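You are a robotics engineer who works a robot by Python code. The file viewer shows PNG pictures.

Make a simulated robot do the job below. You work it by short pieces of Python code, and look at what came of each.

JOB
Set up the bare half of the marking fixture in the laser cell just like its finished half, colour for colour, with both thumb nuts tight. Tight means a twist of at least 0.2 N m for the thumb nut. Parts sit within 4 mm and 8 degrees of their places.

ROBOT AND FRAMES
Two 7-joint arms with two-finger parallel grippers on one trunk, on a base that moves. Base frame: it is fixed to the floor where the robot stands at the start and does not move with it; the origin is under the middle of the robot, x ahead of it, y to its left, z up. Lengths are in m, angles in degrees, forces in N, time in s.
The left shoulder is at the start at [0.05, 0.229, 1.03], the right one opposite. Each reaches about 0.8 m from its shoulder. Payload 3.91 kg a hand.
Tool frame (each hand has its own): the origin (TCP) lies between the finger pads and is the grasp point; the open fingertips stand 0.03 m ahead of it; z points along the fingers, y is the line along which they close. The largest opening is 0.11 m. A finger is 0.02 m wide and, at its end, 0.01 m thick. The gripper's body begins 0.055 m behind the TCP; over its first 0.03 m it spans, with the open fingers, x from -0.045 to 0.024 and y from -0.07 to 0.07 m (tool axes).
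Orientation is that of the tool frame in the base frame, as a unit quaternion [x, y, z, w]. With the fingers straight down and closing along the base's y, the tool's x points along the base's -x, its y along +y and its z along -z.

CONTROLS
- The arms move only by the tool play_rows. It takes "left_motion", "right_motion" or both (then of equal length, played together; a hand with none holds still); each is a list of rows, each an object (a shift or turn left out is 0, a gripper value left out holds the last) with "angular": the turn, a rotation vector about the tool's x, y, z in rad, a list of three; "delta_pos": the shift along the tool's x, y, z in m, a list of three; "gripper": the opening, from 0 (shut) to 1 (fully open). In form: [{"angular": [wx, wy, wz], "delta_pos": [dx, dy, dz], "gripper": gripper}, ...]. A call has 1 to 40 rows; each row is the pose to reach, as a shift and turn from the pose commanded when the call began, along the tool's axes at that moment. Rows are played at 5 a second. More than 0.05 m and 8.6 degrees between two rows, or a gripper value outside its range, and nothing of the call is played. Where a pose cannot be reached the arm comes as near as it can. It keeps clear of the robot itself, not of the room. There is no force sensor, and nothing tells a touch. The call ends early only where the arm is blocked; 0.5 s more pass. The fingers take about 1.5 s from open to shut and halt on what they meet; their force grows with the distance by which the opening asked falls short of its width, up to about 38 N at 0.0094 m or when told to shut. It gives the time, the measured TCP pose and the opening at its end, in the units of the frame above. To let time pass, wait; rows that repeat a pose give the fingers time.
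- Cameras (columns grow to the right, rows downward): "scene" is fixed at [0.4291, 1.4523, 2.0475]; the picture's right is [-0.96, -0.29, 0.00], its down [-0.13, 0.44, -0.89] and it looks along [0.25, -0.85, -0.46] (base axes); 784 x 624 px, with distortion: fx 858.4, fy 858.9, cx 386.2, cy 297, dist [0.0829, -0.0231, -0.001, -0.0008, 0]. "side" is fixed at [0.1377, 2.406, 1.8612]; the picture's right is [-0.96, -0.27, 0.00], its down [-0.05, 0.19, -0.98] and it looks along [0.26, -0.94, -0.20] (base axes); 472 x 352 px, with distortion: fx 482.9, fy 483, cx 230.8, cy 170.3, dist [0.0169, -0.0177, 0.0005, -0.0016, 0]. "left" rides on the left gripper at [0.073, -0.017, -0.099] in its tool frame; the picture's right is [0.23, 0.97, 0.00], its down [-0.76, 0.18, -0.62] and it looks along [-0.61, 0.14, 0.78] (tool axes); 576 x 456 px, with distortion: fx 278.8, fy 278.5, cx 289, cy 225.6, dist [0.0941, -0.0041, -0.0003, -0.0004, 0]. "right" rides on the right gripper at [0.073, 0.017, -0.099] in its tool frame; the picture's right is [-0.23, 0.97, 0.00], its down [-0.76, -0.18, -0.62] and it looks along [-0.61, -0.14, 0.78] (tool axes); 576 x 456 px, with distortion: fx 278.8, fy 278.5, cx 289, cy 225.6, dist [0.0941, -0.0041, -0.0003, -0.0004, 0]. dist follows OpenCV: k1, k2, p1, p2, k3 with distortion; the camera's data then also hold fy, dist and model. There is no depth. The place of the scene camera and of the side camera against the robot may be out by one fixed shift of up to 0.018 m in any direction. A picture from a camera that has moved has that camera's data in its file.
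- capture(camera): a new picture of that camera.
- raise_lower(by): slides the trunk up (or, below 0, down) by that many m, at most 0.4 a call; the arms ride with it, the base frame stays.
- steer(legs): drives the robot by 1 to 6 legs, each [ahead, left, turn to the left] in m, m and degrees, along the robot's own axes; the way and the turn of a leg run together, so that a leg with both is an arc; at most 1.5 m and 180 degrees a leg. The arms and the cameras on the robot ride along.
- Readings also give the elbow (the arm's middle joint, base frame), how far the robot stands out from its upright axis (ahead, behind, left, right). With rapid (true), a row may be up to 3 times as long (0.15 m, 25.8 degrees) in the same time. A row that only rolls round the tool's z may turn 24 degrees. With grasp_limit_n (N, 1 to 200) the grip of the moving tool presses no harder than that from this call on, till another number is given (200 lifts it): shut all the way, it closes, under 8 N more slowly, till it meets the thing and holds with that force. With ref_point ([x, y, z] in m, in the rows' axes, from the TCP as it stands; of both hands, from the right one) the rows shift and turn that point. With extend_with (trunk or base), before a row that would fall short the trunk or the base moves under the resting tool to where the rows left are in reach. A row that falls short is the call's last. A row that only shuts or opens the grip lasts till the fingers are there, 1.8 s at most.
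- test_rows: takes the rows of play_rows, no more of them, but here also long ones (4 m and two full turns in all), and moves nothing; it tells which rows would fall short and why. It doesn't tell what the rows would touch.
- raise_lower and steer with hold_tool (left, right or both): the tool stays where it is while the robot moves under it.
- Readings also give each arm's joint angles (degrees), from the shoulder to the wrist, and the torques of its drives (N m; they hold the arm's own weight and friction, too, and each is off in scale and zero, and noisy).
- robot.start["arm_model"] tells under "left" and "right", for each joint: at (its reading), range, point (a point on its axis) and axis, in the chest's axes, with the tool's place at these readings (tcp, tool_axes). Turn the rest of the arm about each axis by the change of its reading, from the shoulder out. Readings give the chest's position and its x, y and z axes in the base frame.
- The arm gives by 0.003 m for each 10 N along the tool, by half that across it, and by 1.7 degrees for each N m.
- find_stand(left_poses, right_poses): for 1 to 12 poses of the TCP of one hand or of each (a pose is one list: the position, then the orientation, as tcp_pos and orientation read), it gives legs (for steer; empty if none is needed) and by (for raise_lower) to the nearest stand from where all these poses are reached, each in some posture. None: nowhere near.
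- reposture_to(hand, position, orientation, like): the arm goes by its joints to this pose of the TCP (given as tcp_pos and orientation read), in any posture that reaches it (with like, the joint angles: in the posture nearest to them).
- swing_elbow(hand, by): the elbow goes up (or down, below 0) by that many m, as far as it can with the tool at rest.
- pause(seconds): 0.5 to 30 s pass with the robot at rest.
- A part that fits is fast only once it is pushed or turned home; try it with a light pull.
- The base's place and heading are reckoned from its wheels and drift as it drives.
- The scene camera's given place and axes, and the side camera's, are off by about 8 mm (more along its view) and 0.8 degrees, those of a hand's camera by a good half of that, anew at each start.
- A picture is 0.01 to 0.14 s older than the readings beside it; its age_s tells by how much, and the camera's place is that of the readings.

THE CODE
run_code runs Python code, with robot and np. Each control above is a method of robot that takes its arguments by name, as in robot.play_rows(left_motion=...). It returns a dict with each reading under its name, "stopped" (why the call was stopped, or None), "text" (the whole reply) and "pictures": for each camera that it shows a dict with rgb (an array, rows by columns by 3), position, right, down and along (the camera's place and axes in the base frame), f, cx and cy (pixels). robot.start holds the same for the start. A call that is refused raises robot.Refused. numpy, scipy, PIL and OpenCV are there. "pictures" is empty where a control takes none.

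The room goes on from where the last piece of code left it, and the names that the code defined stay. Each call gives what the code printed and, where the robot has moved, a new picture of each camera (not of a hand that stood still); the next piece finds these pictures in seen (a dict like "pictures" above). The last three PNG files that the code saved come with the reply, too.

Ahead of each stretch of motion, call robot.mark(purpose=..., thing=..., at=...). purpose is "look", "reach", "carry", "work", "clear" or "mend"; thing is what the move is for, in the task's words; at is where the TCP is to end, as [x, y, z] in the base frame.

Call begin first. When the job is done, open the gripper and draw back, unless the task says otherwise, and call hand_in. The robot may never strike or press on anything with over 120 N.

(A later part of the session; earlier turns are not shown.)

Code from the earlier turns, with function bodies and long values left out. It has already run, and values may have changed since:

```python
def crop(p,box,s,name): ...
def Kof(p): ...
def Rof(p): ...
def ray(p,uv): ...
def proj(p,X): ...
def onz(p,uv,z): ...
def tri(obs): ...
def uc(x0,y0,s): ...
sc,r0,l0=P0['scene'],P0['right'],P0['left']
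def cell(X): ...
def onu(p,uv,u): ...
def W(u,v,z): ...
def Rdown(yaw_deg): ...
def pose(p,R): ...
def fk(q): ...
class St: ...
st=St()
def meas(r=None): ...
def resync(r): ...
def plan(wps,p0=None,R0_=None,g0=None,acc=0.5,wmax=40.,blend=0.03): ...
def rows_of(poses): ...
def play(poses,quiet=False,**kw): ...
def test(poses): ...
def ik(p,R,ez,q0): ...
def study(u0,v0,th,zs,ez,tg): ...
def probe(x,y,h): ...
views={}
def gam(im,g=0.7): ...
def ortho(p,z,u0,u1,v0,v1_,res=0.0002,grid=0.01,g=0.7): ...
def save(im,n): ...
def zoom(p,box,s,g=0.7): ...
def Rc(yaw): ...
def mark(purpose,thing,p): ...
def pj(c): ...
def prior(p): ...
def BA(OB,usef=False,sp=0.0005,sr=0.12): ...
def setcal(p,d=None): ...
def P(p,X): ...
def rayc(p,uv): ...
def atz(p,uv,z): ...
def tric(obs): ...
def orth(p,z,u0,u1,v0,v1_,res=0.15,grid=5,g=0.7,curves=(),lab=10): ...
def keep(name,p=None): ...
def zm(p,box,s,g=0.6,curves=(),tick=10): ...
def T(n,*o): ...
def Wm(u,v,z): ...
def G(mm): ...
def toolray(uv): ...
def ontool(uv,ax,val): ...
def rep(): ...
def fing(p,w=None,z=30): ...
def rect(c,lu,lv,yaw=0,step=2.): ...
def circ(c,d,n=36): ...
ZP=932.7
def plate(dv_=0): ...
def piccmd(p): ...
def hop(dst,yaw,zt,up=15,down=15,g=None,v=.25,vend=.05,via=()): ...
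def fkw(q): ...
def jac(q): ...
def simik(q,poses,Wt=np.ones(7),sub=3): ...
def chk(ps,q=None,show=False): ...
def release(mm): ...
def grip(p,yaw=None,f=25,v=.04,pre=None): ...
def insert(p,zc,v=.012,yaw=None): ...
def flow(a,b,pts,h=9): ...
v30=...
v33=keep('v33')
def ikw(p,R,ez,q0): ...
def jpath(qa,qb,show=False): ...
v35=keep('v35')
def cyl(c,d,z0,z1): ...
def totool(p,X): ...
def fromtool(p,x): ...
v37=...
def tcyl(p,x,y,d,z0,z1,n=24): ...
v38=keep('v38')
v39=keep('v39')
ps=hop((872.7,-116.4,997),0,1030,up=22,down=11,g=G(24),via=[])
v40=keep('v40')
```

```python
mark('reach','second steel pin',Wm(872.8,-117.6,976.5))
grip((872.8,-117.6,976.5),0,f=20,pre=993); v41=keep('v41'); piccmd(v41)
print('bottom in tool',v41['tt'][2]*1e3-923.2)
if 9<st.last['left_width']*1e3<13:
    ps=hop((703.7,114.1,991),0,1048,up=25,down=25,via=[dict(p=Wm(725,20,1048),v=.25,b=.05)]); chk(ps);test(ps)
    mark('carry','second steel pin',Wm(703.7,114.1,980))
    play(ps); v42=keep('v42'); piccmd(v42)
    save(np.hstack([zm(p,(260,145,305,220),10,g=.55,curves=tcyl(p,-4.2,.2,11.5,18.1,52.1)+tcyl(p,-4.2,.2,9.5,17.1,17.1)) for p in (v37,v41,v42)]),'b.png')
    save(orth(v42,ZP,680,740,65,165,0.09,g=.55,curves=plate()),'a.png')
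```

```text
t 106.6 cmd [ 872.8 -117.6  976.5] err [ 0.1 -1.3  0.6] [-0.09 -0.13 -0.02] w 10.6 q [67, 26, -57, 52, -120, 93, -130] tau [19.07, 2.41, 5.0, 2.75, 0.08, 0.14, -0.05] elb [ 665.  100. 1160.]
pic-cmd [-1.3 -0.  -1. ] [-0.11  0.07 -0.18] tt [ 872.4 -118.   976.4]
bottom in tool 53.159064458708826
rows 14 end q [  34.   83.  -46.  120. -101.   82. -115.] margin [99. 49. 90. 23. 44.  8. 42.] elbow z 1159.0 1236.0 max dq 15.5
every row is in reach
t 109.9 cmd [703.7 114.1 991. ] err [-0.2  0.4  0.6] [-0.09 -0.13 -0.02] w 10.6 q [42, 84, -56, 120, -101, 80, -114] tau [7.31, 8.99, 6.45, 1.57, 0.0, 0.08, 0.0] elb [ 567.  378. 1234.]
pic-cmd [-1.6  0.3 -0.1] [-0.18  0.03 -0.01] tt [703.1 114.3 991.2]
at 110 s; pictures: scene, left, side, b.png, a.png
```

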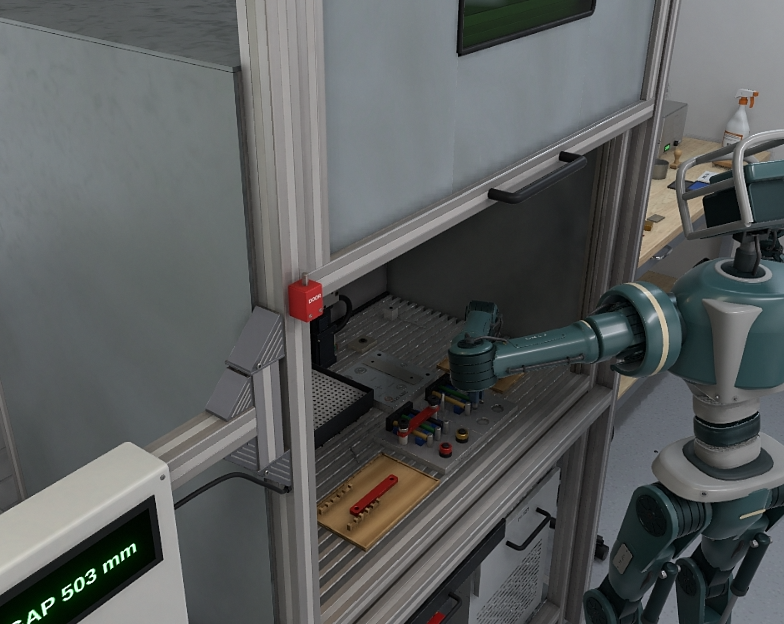

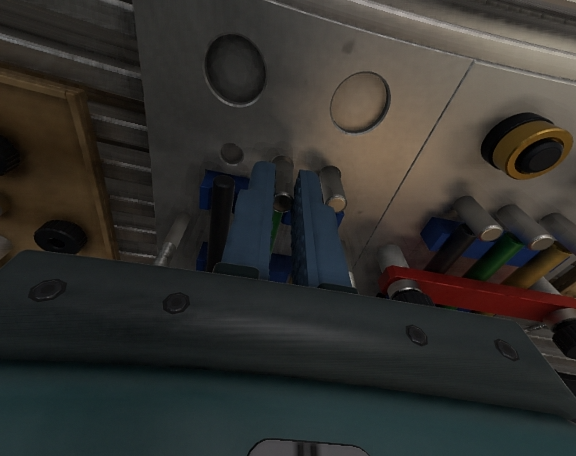

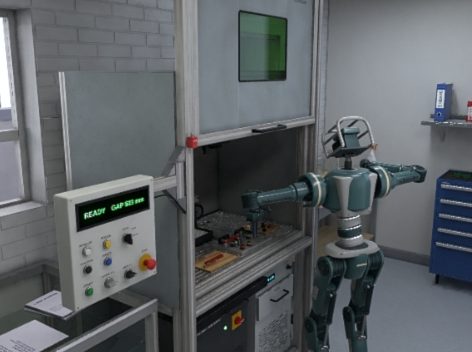

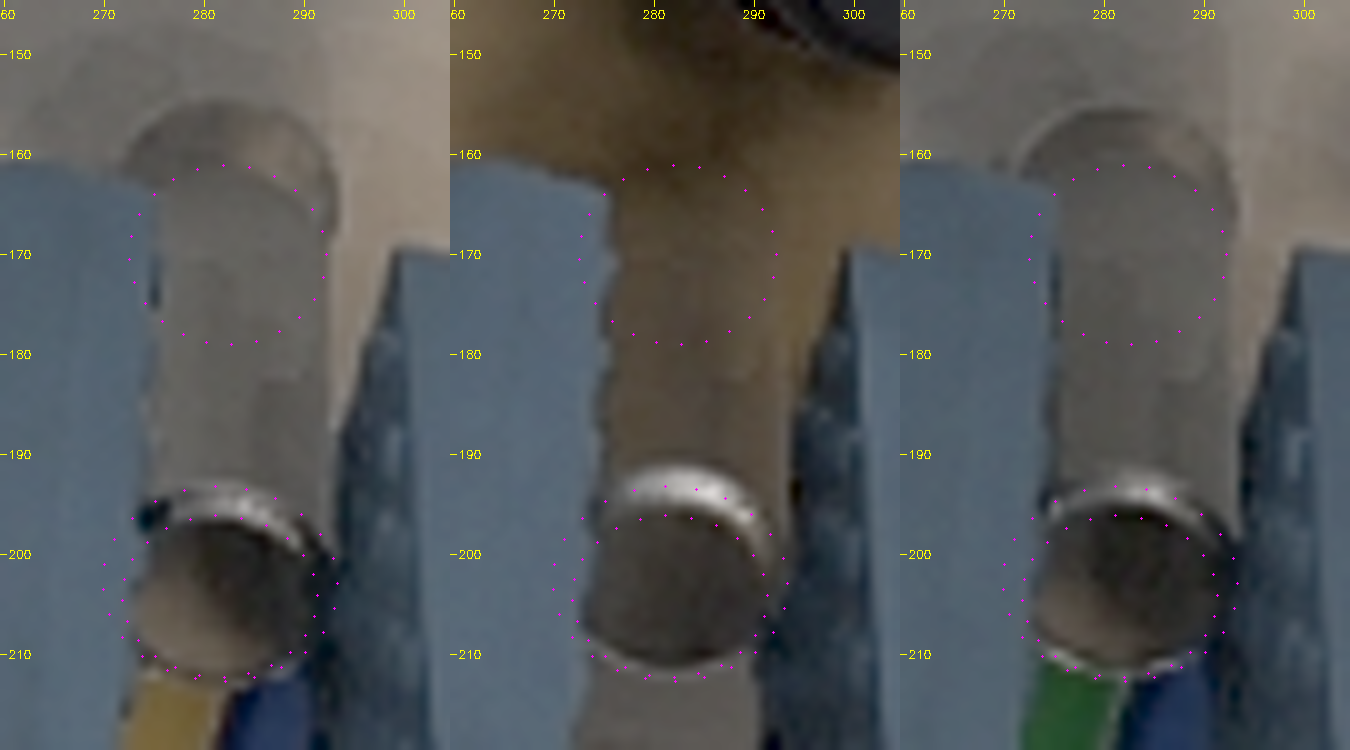

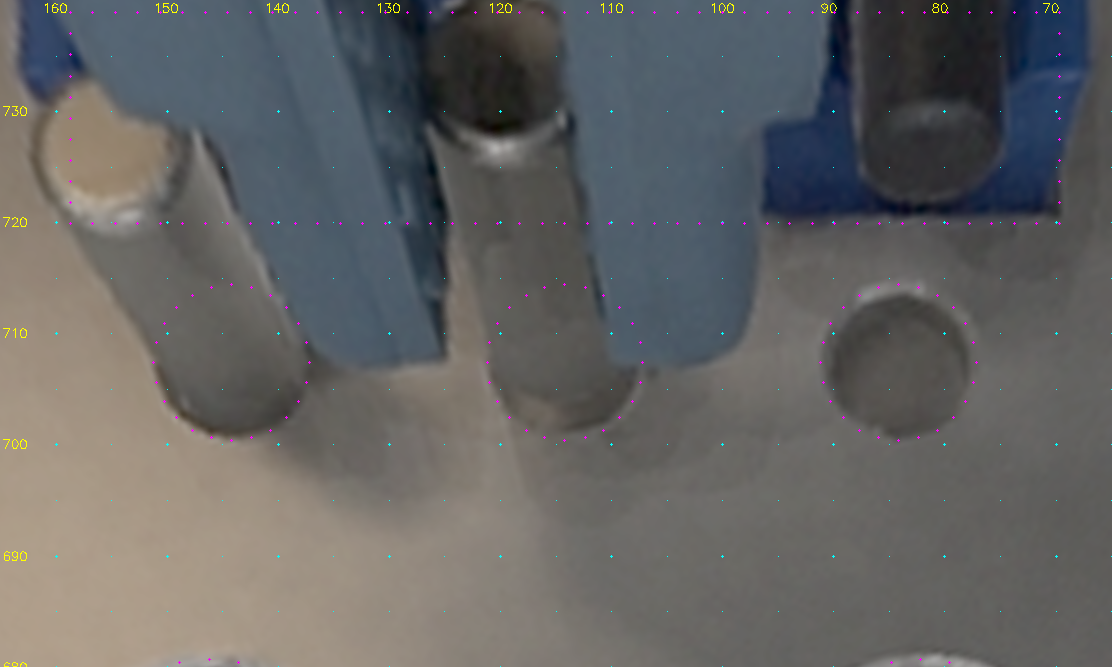

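```python
mark('carry','second steel pin',Wm(704.5,113.7,979.8))
insert((704.5,113.7,979.8),988); v43=keep('v43'); piccmd(v43)
mp=cell(meas()[0])*1e3
if mp[2]<983.2:
    mark('clear','second steel pin',st.p+[0,0,.025]); release(17); v44=keep('v44'); rep()
    save(orth(v44,963.8,685,735,70,255,0.14,g=.55,curves=[circ((707.9,v,963.8),10,16) for v in (144.4,114.4,234.6)]),'a.png')
for n in ('v30','v33','v40'): print(n,P(views[n],np.array([731,-142,959.2])/1e3))
print('wall',atz(v40,(33,38),.917)*1e3,atz(v40,(52,98),.917)*1e3,atz(v40,(78,184),.917)*1e3)
# pin 3 from the scene camera, referred to parts already measured
cc=uc(425,325,11)
for n,q in [('pin2',(222,430)),('pin1',(462,255)),('pin3',(1052,402)),('red',(938,445)),('nut2',(803,565)),('w2',(855,328))]: print(n,(cell(onz(sc,cc(*q),.93))*1e3).round(1))
```

```text
t 111.1 cmd [704.5 113.7 979.8] err [-0.8  0.8  2.7] [-0.09 -0.13 -0.02] w 10.6 q [41, 83, -56, 119, -102, 79, -114] tau [6.13, 8.62, 5.09, 0.74, -0.13, -0.15, -0.09] elb [ 565.  372. 1233.]
pic-cmd [-1.8 -1.8  1.4] [-0.19 -0.06 -0.09] tt [703.6 113.4 981.2]
t 111.7 cmd [704.5 113.7 979.8] err [-1.7  1.4  0.6] [-0.09 -0.13 -0.02] w 17.0 q [41, 83, -57, 119, -102, 79, -114] tau [7.33, 9.49, 6.35, 1.89, 0.09, 0.02, -0.07] elb [ 564.  377. 1231.]
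v30 [620.1169 288.9221]
v33 [  86.1774 -113.1424]
v40 [ 322.0896 -662.7148]
wall [ 851.7636 -248.1871  917.    ] [ 879.5383 -248.2983  917.    ] [ 935.9495 -248.1329  917.    ]
pin2 [870.1 -14.4 930. ]
pin1 [ 869.1 -112.1  930. ]
pin3 [ 728.7 -138.2  930. ]
red [ 739.8 -106.6  930. ]
nut2 [738.  -45.4 930. ]
w2 [ 780.3 -139.2  930. ]
at 112 s; pictures: scene, left, side, a.png
```

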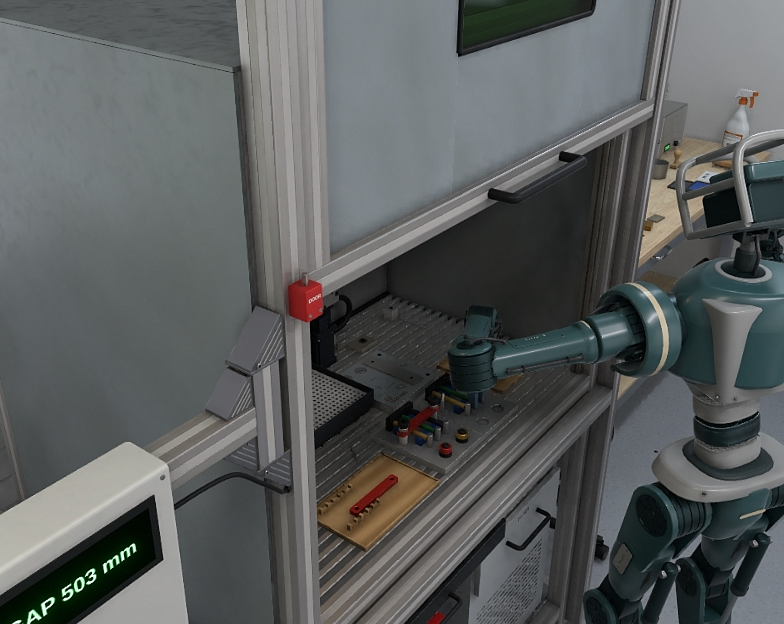

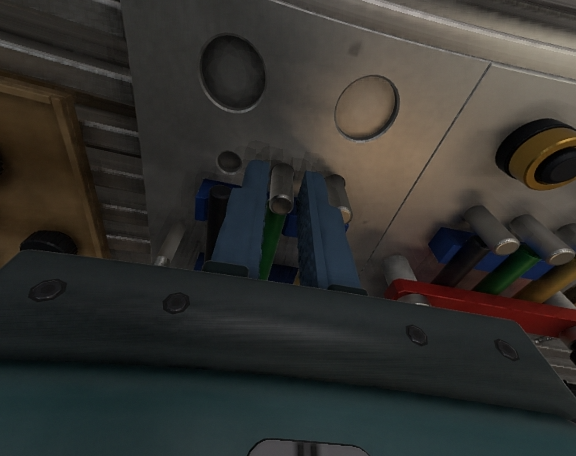

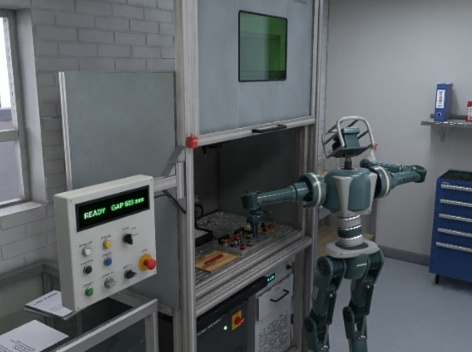

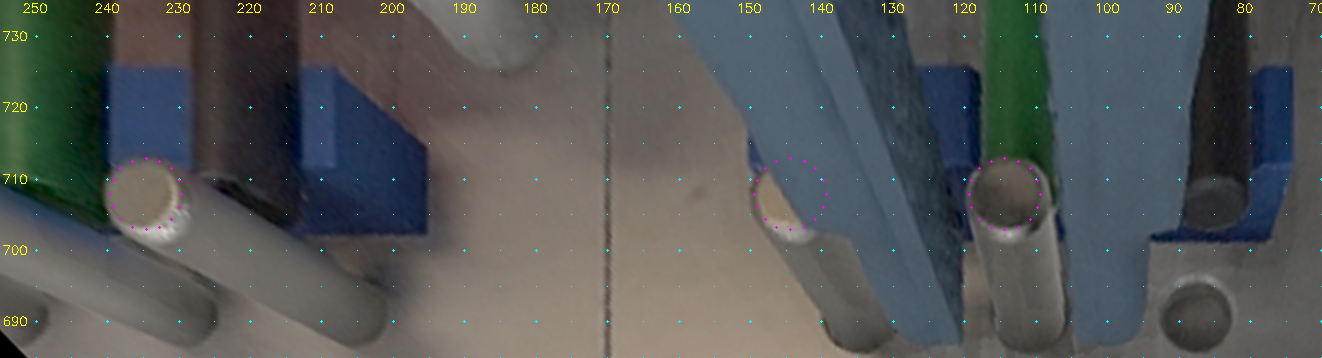

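```python
ps=hop((728,-141.5,998),0,1028,up=22,down=11,g=G(26)); chk(ps);test(ps)
mark('reach','third steel pin',Wm(728,-141.5,977))
play(ps); v45=keep('v45'); piccmd(v45)
save(orth(v45,959.2,705,760,-170,-110,0.1,curves=cyl((732,-142),12,923.2,959.2)),'a.png')
```

```text
rows 11 end q [  61.   34.  -62.   92. -114.  101. -100.] margin [107.  57.  85.  23.  50.  11.  57.] elbow z 1139.0 1234.0 max dq 10.1
every row is in reach
t 114.4 cmd [ 728.  -141.5  998. ] err [-1.1 -0.1  0.1] [ 0.    0.   -0.15] w 24.6 q [63, 35, -65, 92, -112, 99, -99] tau [15.57, 2.05, 6.44, 2.21, -0.02, 0.04, -0.11] elb [ 663.  149. 1148.]
pic-cmd [ 0.8 -0.4 -0.3] [-0.11  0.28 -0.18] tt [ 727.9 -141.7  997.9]
at 114 s; pictures: scene, left, side, a.png
```

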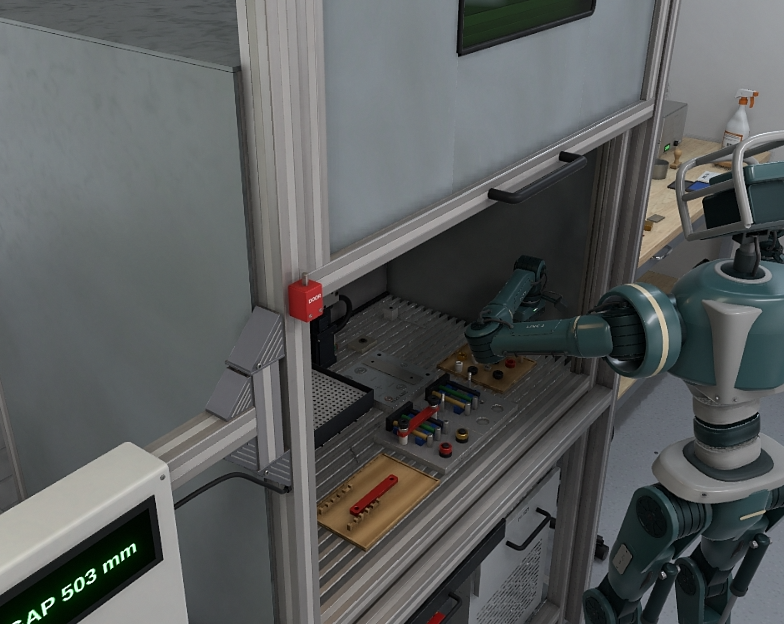

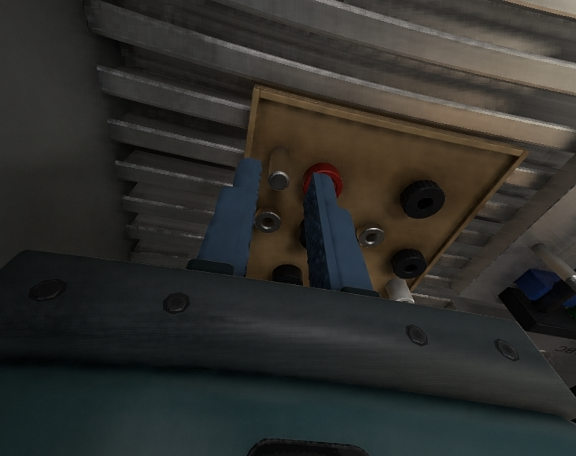

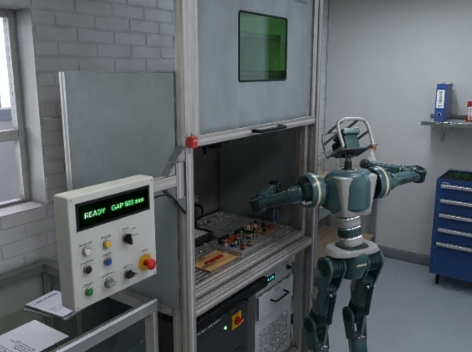

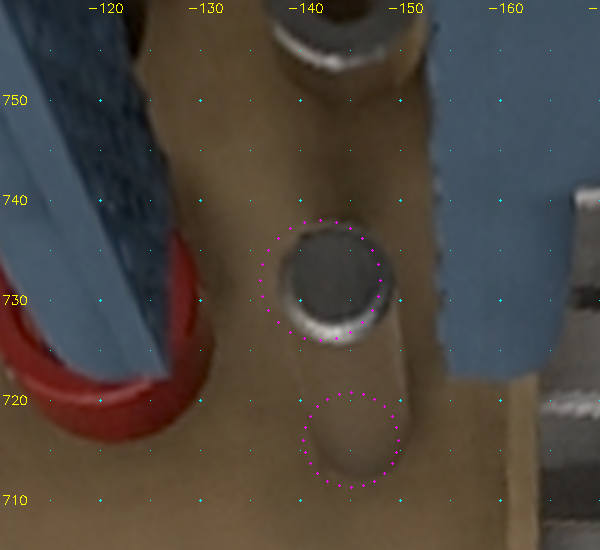

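```python
mark('reach','third steel pin',Wm(728.5,-143.4,976.5))
grip((728.5,-143.4,976.5),0,f=20,pre=993); v46=keep('v46'); piccmd(v46)
print('bottom in tool',v46['tt'][2]*1e3-923.2)
if 9<st.last['left_width']*1e3<13:
    ps=hop((704.2,83.8,991),0,1030,up=25,down=25); chk(ps);test(ps)
    mark('carry','third steel pin',Wm(704.2,83.8,980))
    play(ps); v47=keep('v47'); piccmd(v47)
    save(np.hstack([zm(p,(260,145,305,220),10,g=.55,curves=tcyl(p,-4.2,.2,11.5,18.1,52.1)+tcyl(p,-4.2,.2,9.5,17.1,17.1)) for p in (v42,v46,v47)]),'b.png')
    save(orth(v47,ZP,640,740,55,165,0.11,g=.55,curves=plate()),'a.png')
```

```text
t 116.8 cmd [ 728.5 -143.4  976.5] err [ 0.   0.2 -0.5] [ 0.    0.   -0.15] w 10.6 q [62, 34, -66, 90, -113, 96, -100] tau [15.97, 1.78, 6.55, 2.82, 0.06, 0.12, -0.03] elb [ 661.  147. 1142.]
pic-cmd [-1.2 -0.7  0.8] [ 0.02  0.24 -0.17] tt [ 728.1 -143.6  976.6]
bottom in tool 53.40136708509442
rows 12 end q [  48.   78.  -59.  119. -102.   85. -110.] margin [105.  57.  81.  24.  51.  13.  62.] elbow z 1144.0 1220.0 max dq 9.6
every row is in reach
t 119.6 cmd [704.2  83.8 991. ] err [0.  0.3 0.6] [ 0.    0.   -0.15] w 10.6 q [48, 78, -60, 119, -102, 84, -110] tau [7.75, 9.18, 6.14, 1.42, -0.11, 0.0, -0.08] elb [ 582.  358. 1215.]
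pic-cmd [-0.5 -1.8  0.3] [-0.09  0.19 -0.04] tt [704.   83.3 991.3]
at 120 s; pictures: scene, left, side, b.png, a.png
```

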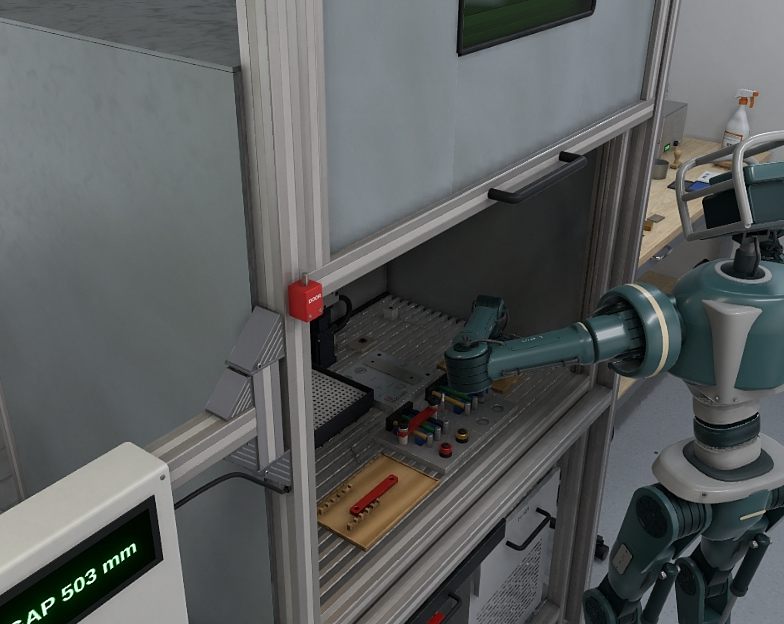

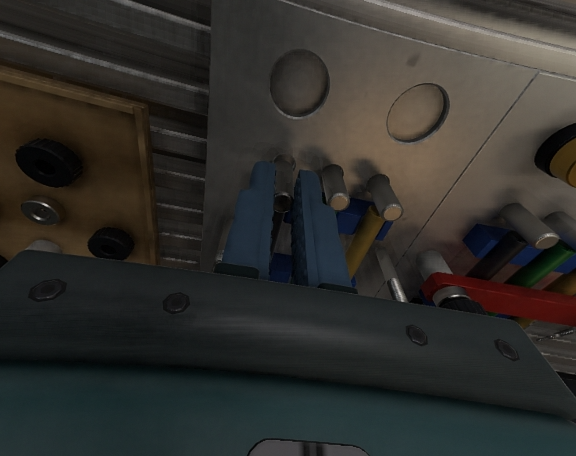

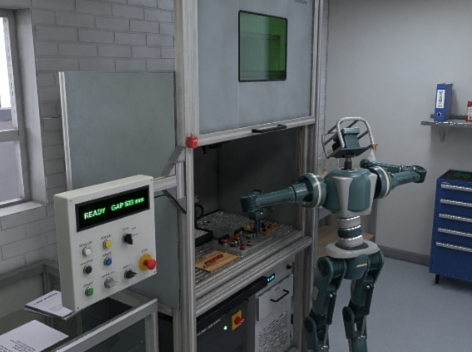

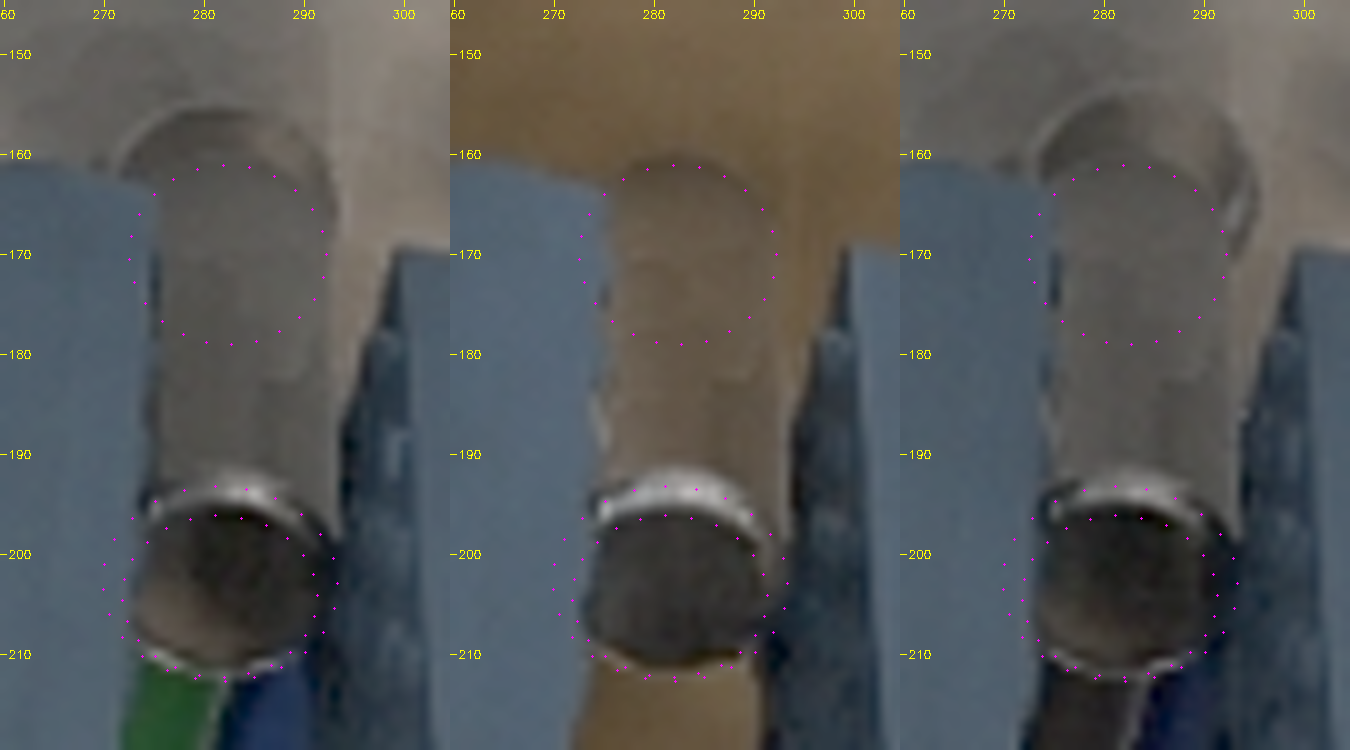

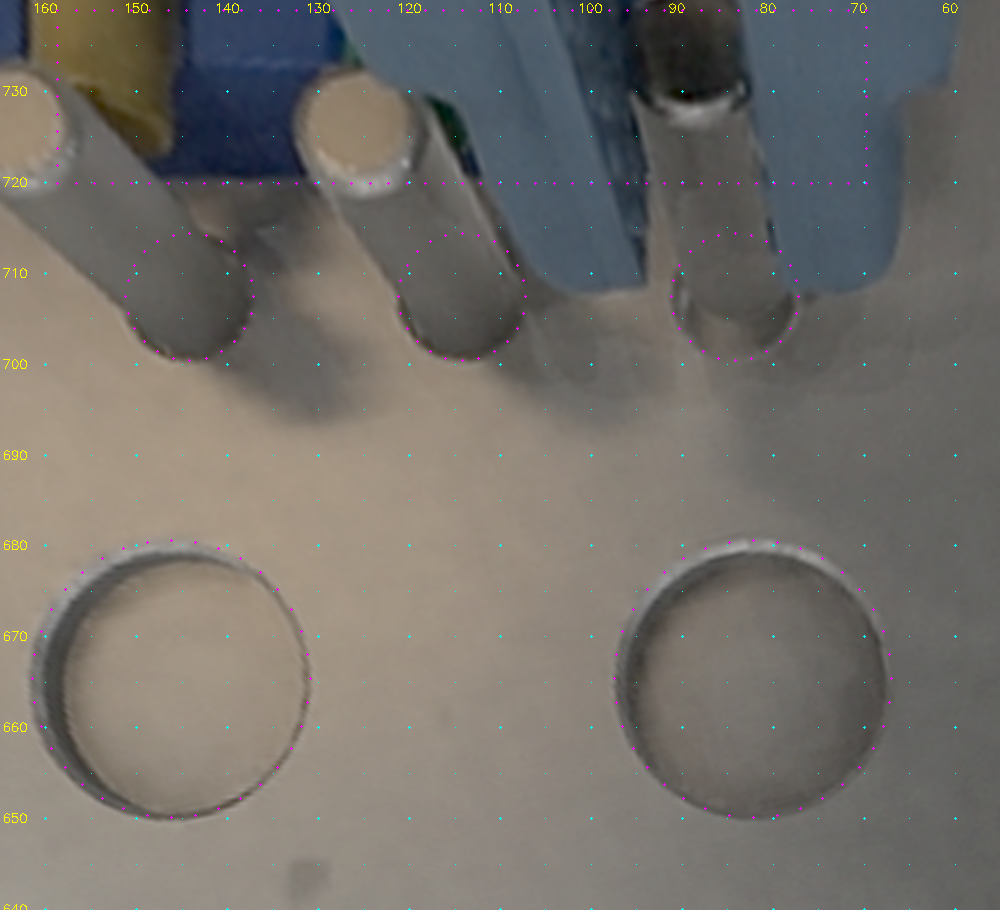

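```python
mark('carry','third steel pin',Wm(703.9,84.4,980))
insert((703.9,84.4,980.0),988); v48=keep('v48'); piccmd(v48)
mp=cell(meas()[0])*1e3
if mp[2]<983.4:
    mark('clear','third steel pin',st.p+[0,0,.025]); release(17); v49=keep('v49'); rep()
    save(orth(v49,963.8,685,735,70,255,0.14,g=.55,curves=[circ((707.7,v,963.8),10,16) for v in (144.4,114.4,84.4,234.6)]),'a.png')
save(np.hstack([orth(p,947.2,805,855,-35,10,0.12,g=.9) for p in (v30,v33,v35,v40)]),'b.png')
save(np.hstack([orth(p,947.2,795,845,-95,-50,0.12,g=.9) for p in (v33,v35,v40,v41)]),'c.png')
```

```text
t 120.9 cmd [703.9  84.4 980. ] err [-0.7 -0.5  1.5] [ 0.02 -0.11 -0.04] w 10.6 q [47, 78, -60, 119, -103, 83, -110] tau [6.47, 7.28, 4.95, 0.91, -0.03, 0.05, 0.01] elb [ 586.  358. 1214.]
pic-cmd [-0.2  0.1  0.8] [-0.04  0.05 -0.21] tt [703.6  84.3 980.8]
t 121.6 cmd [703.9  84.4 980. ] err [ 0.7  0.2 -0.3] [ 0.02 -0.11 -0.04] w 16.7 q [46, 78, -60, 119, -104, 83, -110] tau [8.87, 9.01, 6.7, 1.5, 0.1, 0.17, -0.02] elb [ 586.  358. 1214.]
at 122 s; pictures: scene, left, side, a.png, b.png, c.png
```

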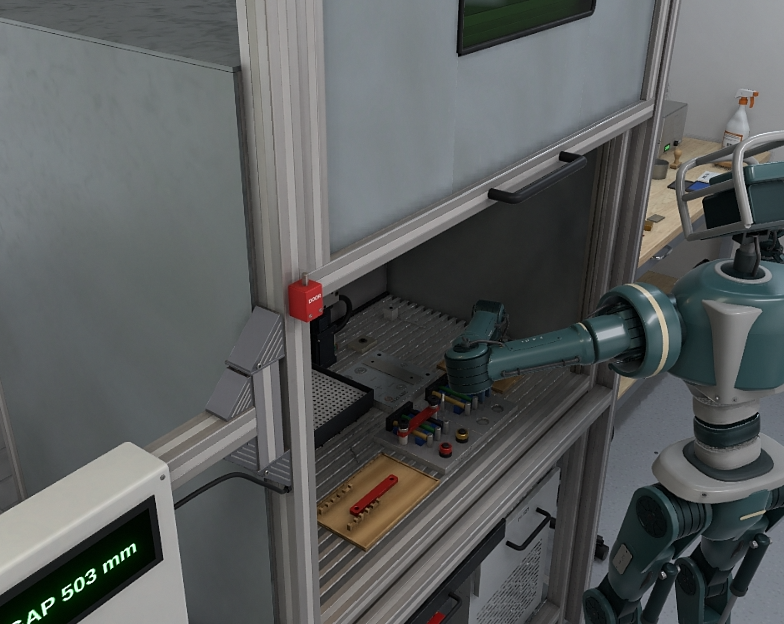

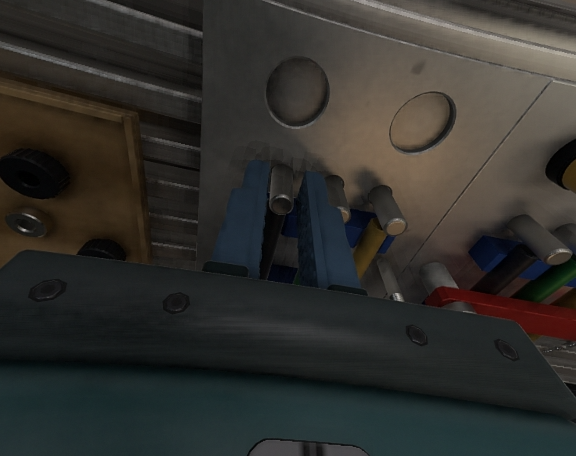

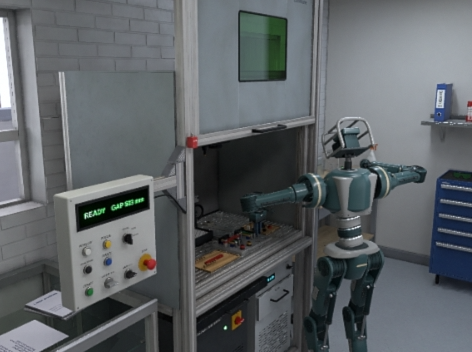

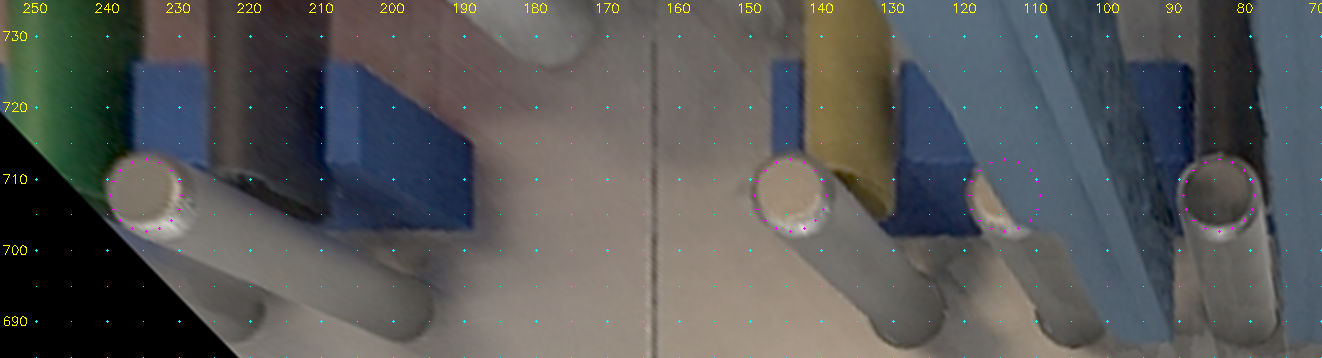

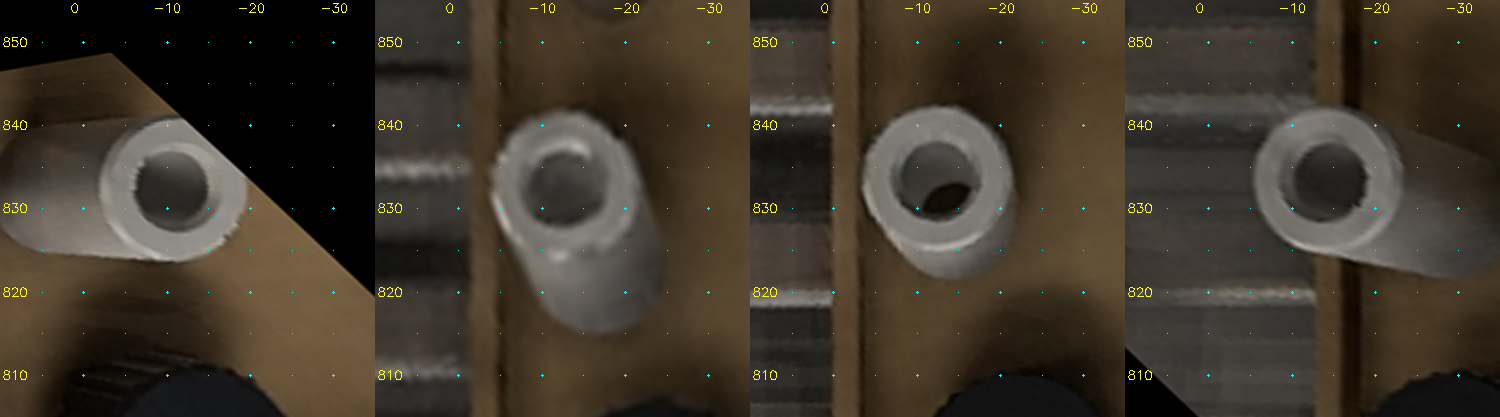

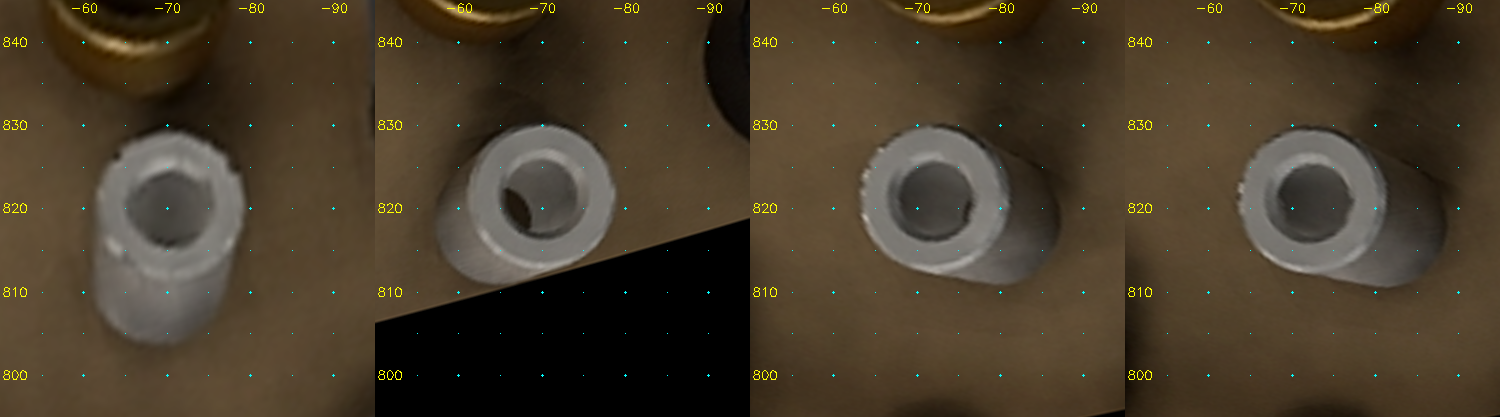

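```python
ps=hop((833.8,-12.3,985),90,1028,up=22,down=11,g=G(26)); chk(ps);test(ps)
mark('reach','white spacer',Wm(833.8,-12.3,969))
play(ps); v50=keep('v50'); piccmd(v50)
save(orth(v50,945.8,805,860,-45,15,0.09,g=.8,curves=cyl((833.5,-12.7),17.6,923.2,945.8)),'a.png')
```

```text
rows 16 end q [  59.   48.  -57.   81. -112.   95.  -34.] margin [108.  68.  88.  24.  52.  15.  62.] elbow z 1156.0 1219.0 max dq 6.9
every row is in reach
t 125.3 cmd [833.8 -12.3 985. ] err [-0.7 -0.9  0.9] [-0.12  0.22  0.05] w 25.4 q [58, 48, -56, 81, -112, 95, -34] tau [15.09, 5.77, 6.63, 2.7, 0.09, 0.05, -0.11] elb [ 650.  225. 1155.]
pic-cmd [-1.  -0.4 -0.4] [-0.13  0.2  -0.16] tt [833.3 -12.7 985.2]
at 125 s; pictures: scene, left, side, a.png
```

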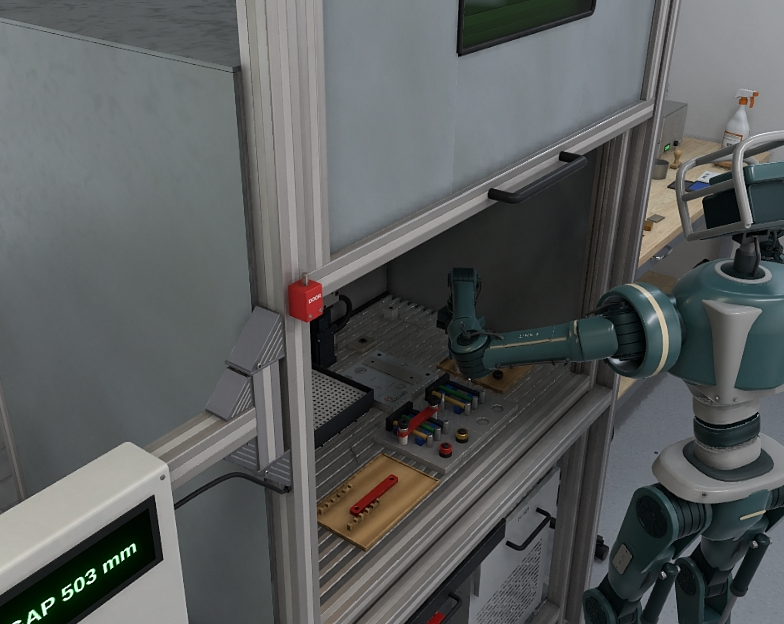

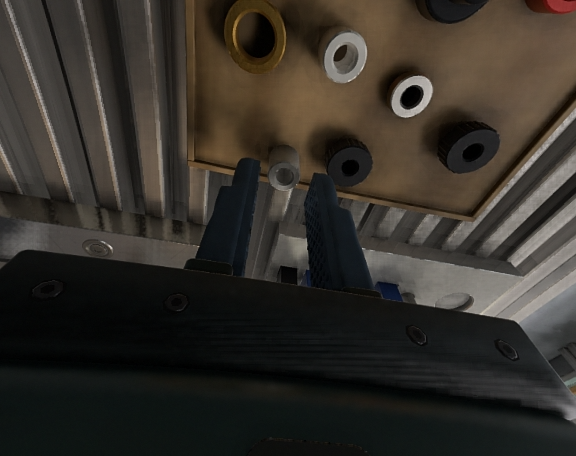

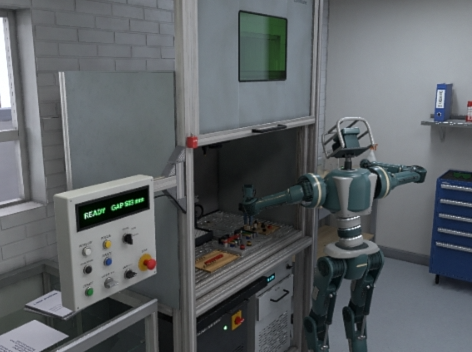

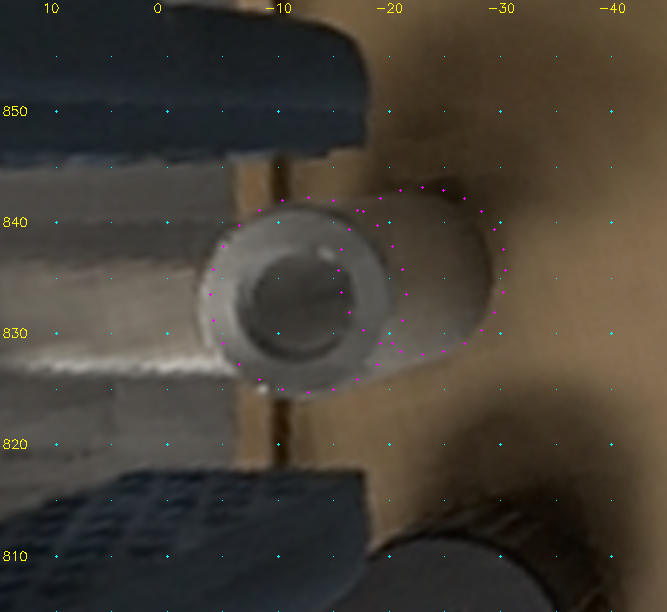

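```python
def grip(p,yaw=None,f=25,v=.04,pre=None,g=None):
    w=[]
    R1=st.R if yaw is None else Rc(yaw); g=st.g if g is None else G(g)
    if pre is not None: w.append(dict(p=Wm(p[0],p[1],pre),R=R1,g=g,v=v/2,b=.002))
    w.append(dict(p=Wm(*p),R=R1,g=g,v=v))
    ps=plan(w); ps+=[(ps[-1][0],ps[-1][1],0.0)]
    play(ps,grasp_limit_n=f)
mark('reach','white spacer',Wm(833.5,-11.3,969))
grip((833.5,-11.3,969.3),90,f=15,pre=980,g=22.2); v51=keep('v51'); piccmd(v51)
print('bottom in tool',v51['tt'][2]*1e3-923.2)
if 15<st.last['left_width']*1e3<19:
    ps=hop((759.6,170.6,1032),90,1043,up=25,down=5,vend=.03); chk(ps);test(ps)
    mark('carry','white spacer',Wm(759.6,170.6,979))
    play(ps); v52=keep('v52'); piccmd(v52)
    save(np.hstack([zm(p,(255,125,320,215),9,g=.6,curves=tcyl(p,0,0,17.6,23.5,46.1)+tcyl(p,0,0,9,24.5,24.5)) for p in (v51,v52)]),'b.png')
    save(orth(v52,ZP,730,790,130,200,0.1,g=.55,curves=plate()+[circ((759.4,170.2,981),6,12),circ((759.4,170.2,980),8,12)]),'a.png')
```

```text
t 126.6 cmd [833.5 -11.3 969.3] err [-0.6 -0.1  1.3] [ 0.16  0.03 -0.11] w 16.9 q [57, 48, -57, 80, -112, 93, -34] tau [14.97, 5.15, 6.67, 2.12, 0.12, 0.02, -0.14] elb [ 648.  224. 1150.]
pic-cmd [ 0.2  0.3 -0.8] [ 0.09 -0.09 -0.12] tt [833.4 -11.2 969.5]
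bottom in tool 46.26319986282897
rows 10 end q [ 45.  88. -51. 108. -93.  84. -40.] margin [108.  58.  91.  36.  52.  13. 132.] elbow z 1153.0 1253.0 max dq 9.5
every row is in reach
t 129.0 cmd [ 759.6  170.6 1032. ] err [-0.2 -0.4  0.8] [ 0.    0.   -0.11] w 17.3 q [44, 88, -51, 108, -93, 84, -40] tau [7.04, 11.45, 6.84, -0.02, -0.04, -0.05, -0.17] elb [ 551.  386. 1255.]
pic-cmd [ 0.  -0.2  1. ] [ 0.08  0.04 -0.1 ] tt [ 759.5  170.4 1032.6]
at 129 s; pictures: scene, left, side, b.png, a.png
```

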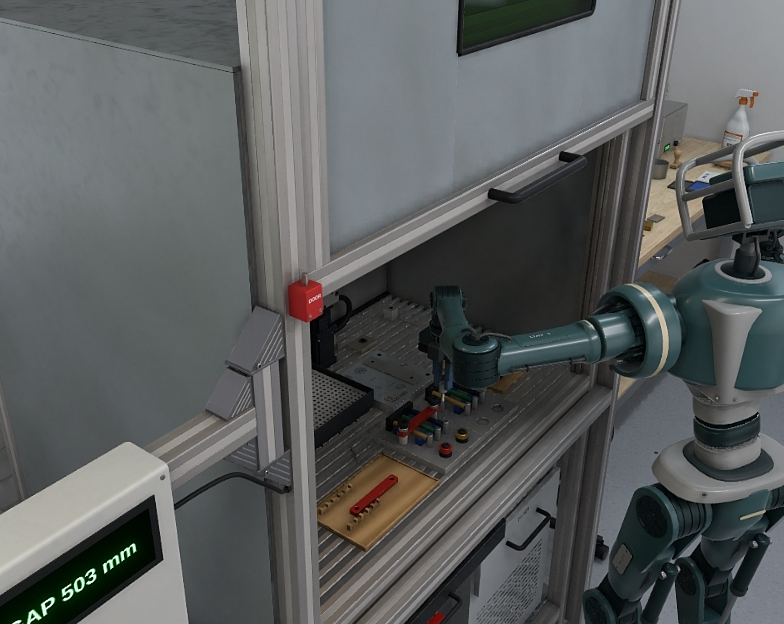

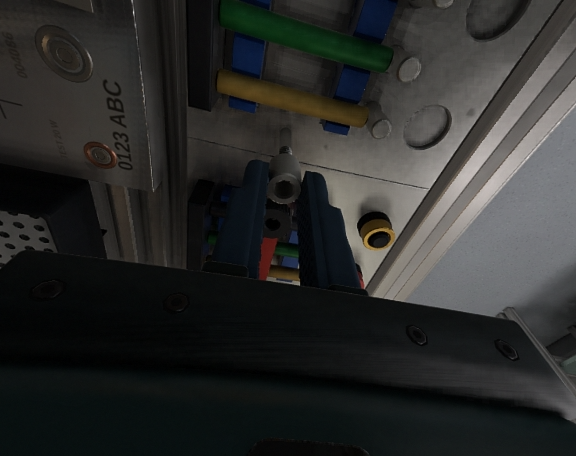

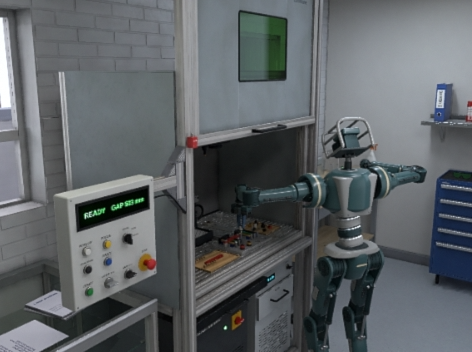

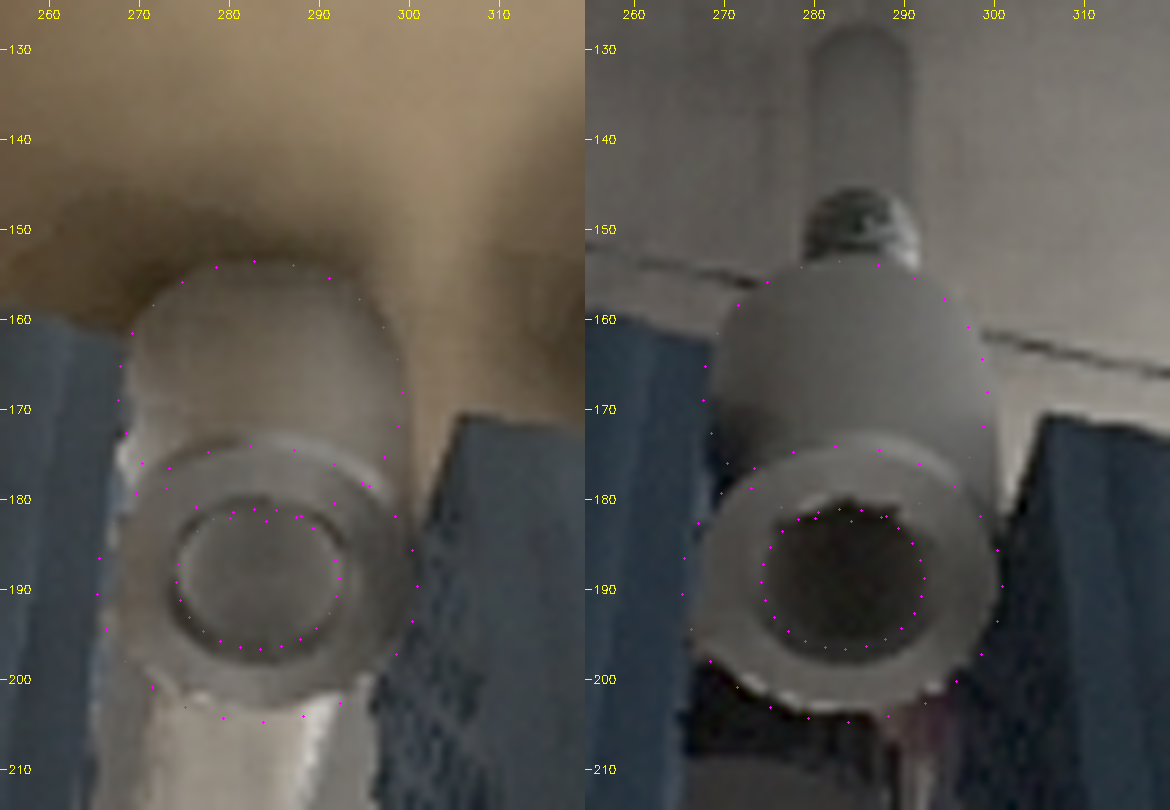

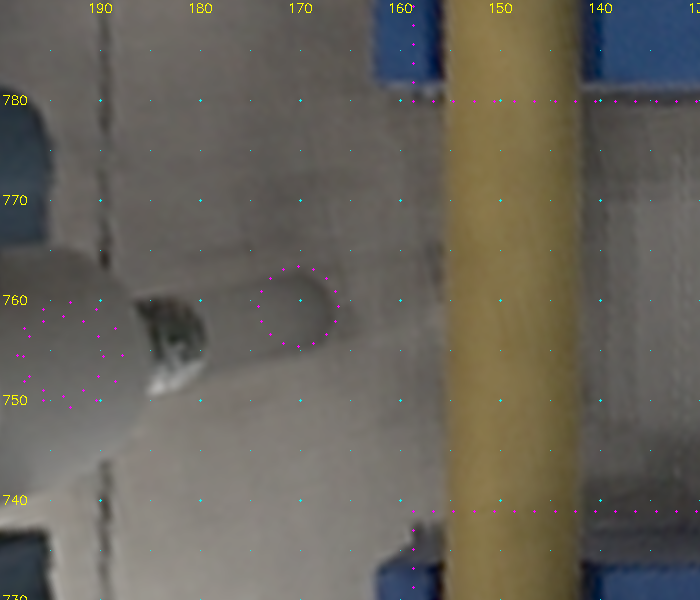

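```python
mark('carry','white spacer',Wm(759.2,170.9,978.6))
play(plan([dict(p=Wm(759.2,170.9,1029),v=.015,b=.001),dict(p=Wm(759.2,170.9,1020),v=.015,b=0),dict(p=Wm(759.2,170.9,984),v=.04,b=0),dict(p=Wm(759.2,170.9,978.8),v=.02)])); v53=keep('v53'); piccmd(v53)
save(np.hstack([zm(p,(245,125,330,235),6,g=.6,curves=tcyl(p,0,0,17.6,23.5,46.1)) for p in (v52,v53)]),'b.png')
```

```text
t 131.6 cmd [759.2 170.9 978.8] err [ 1.  -0.8  0.3] [0.16 0.03 0.05] w 17.3 q [39, 86, -54, 106, -97, 77, -40] tau [6.39, 10.78, 5.86, 0.56, -0.1, -0.16, 0.01] elb [ 559.  380. 1240.]
pic-cmd [0.9 0.8 0.5] [ 0.1  -0.02 -0.03] tt [759.8 170.9 979.1]
at 132 s; pictures: scene, left, side, b.png
```

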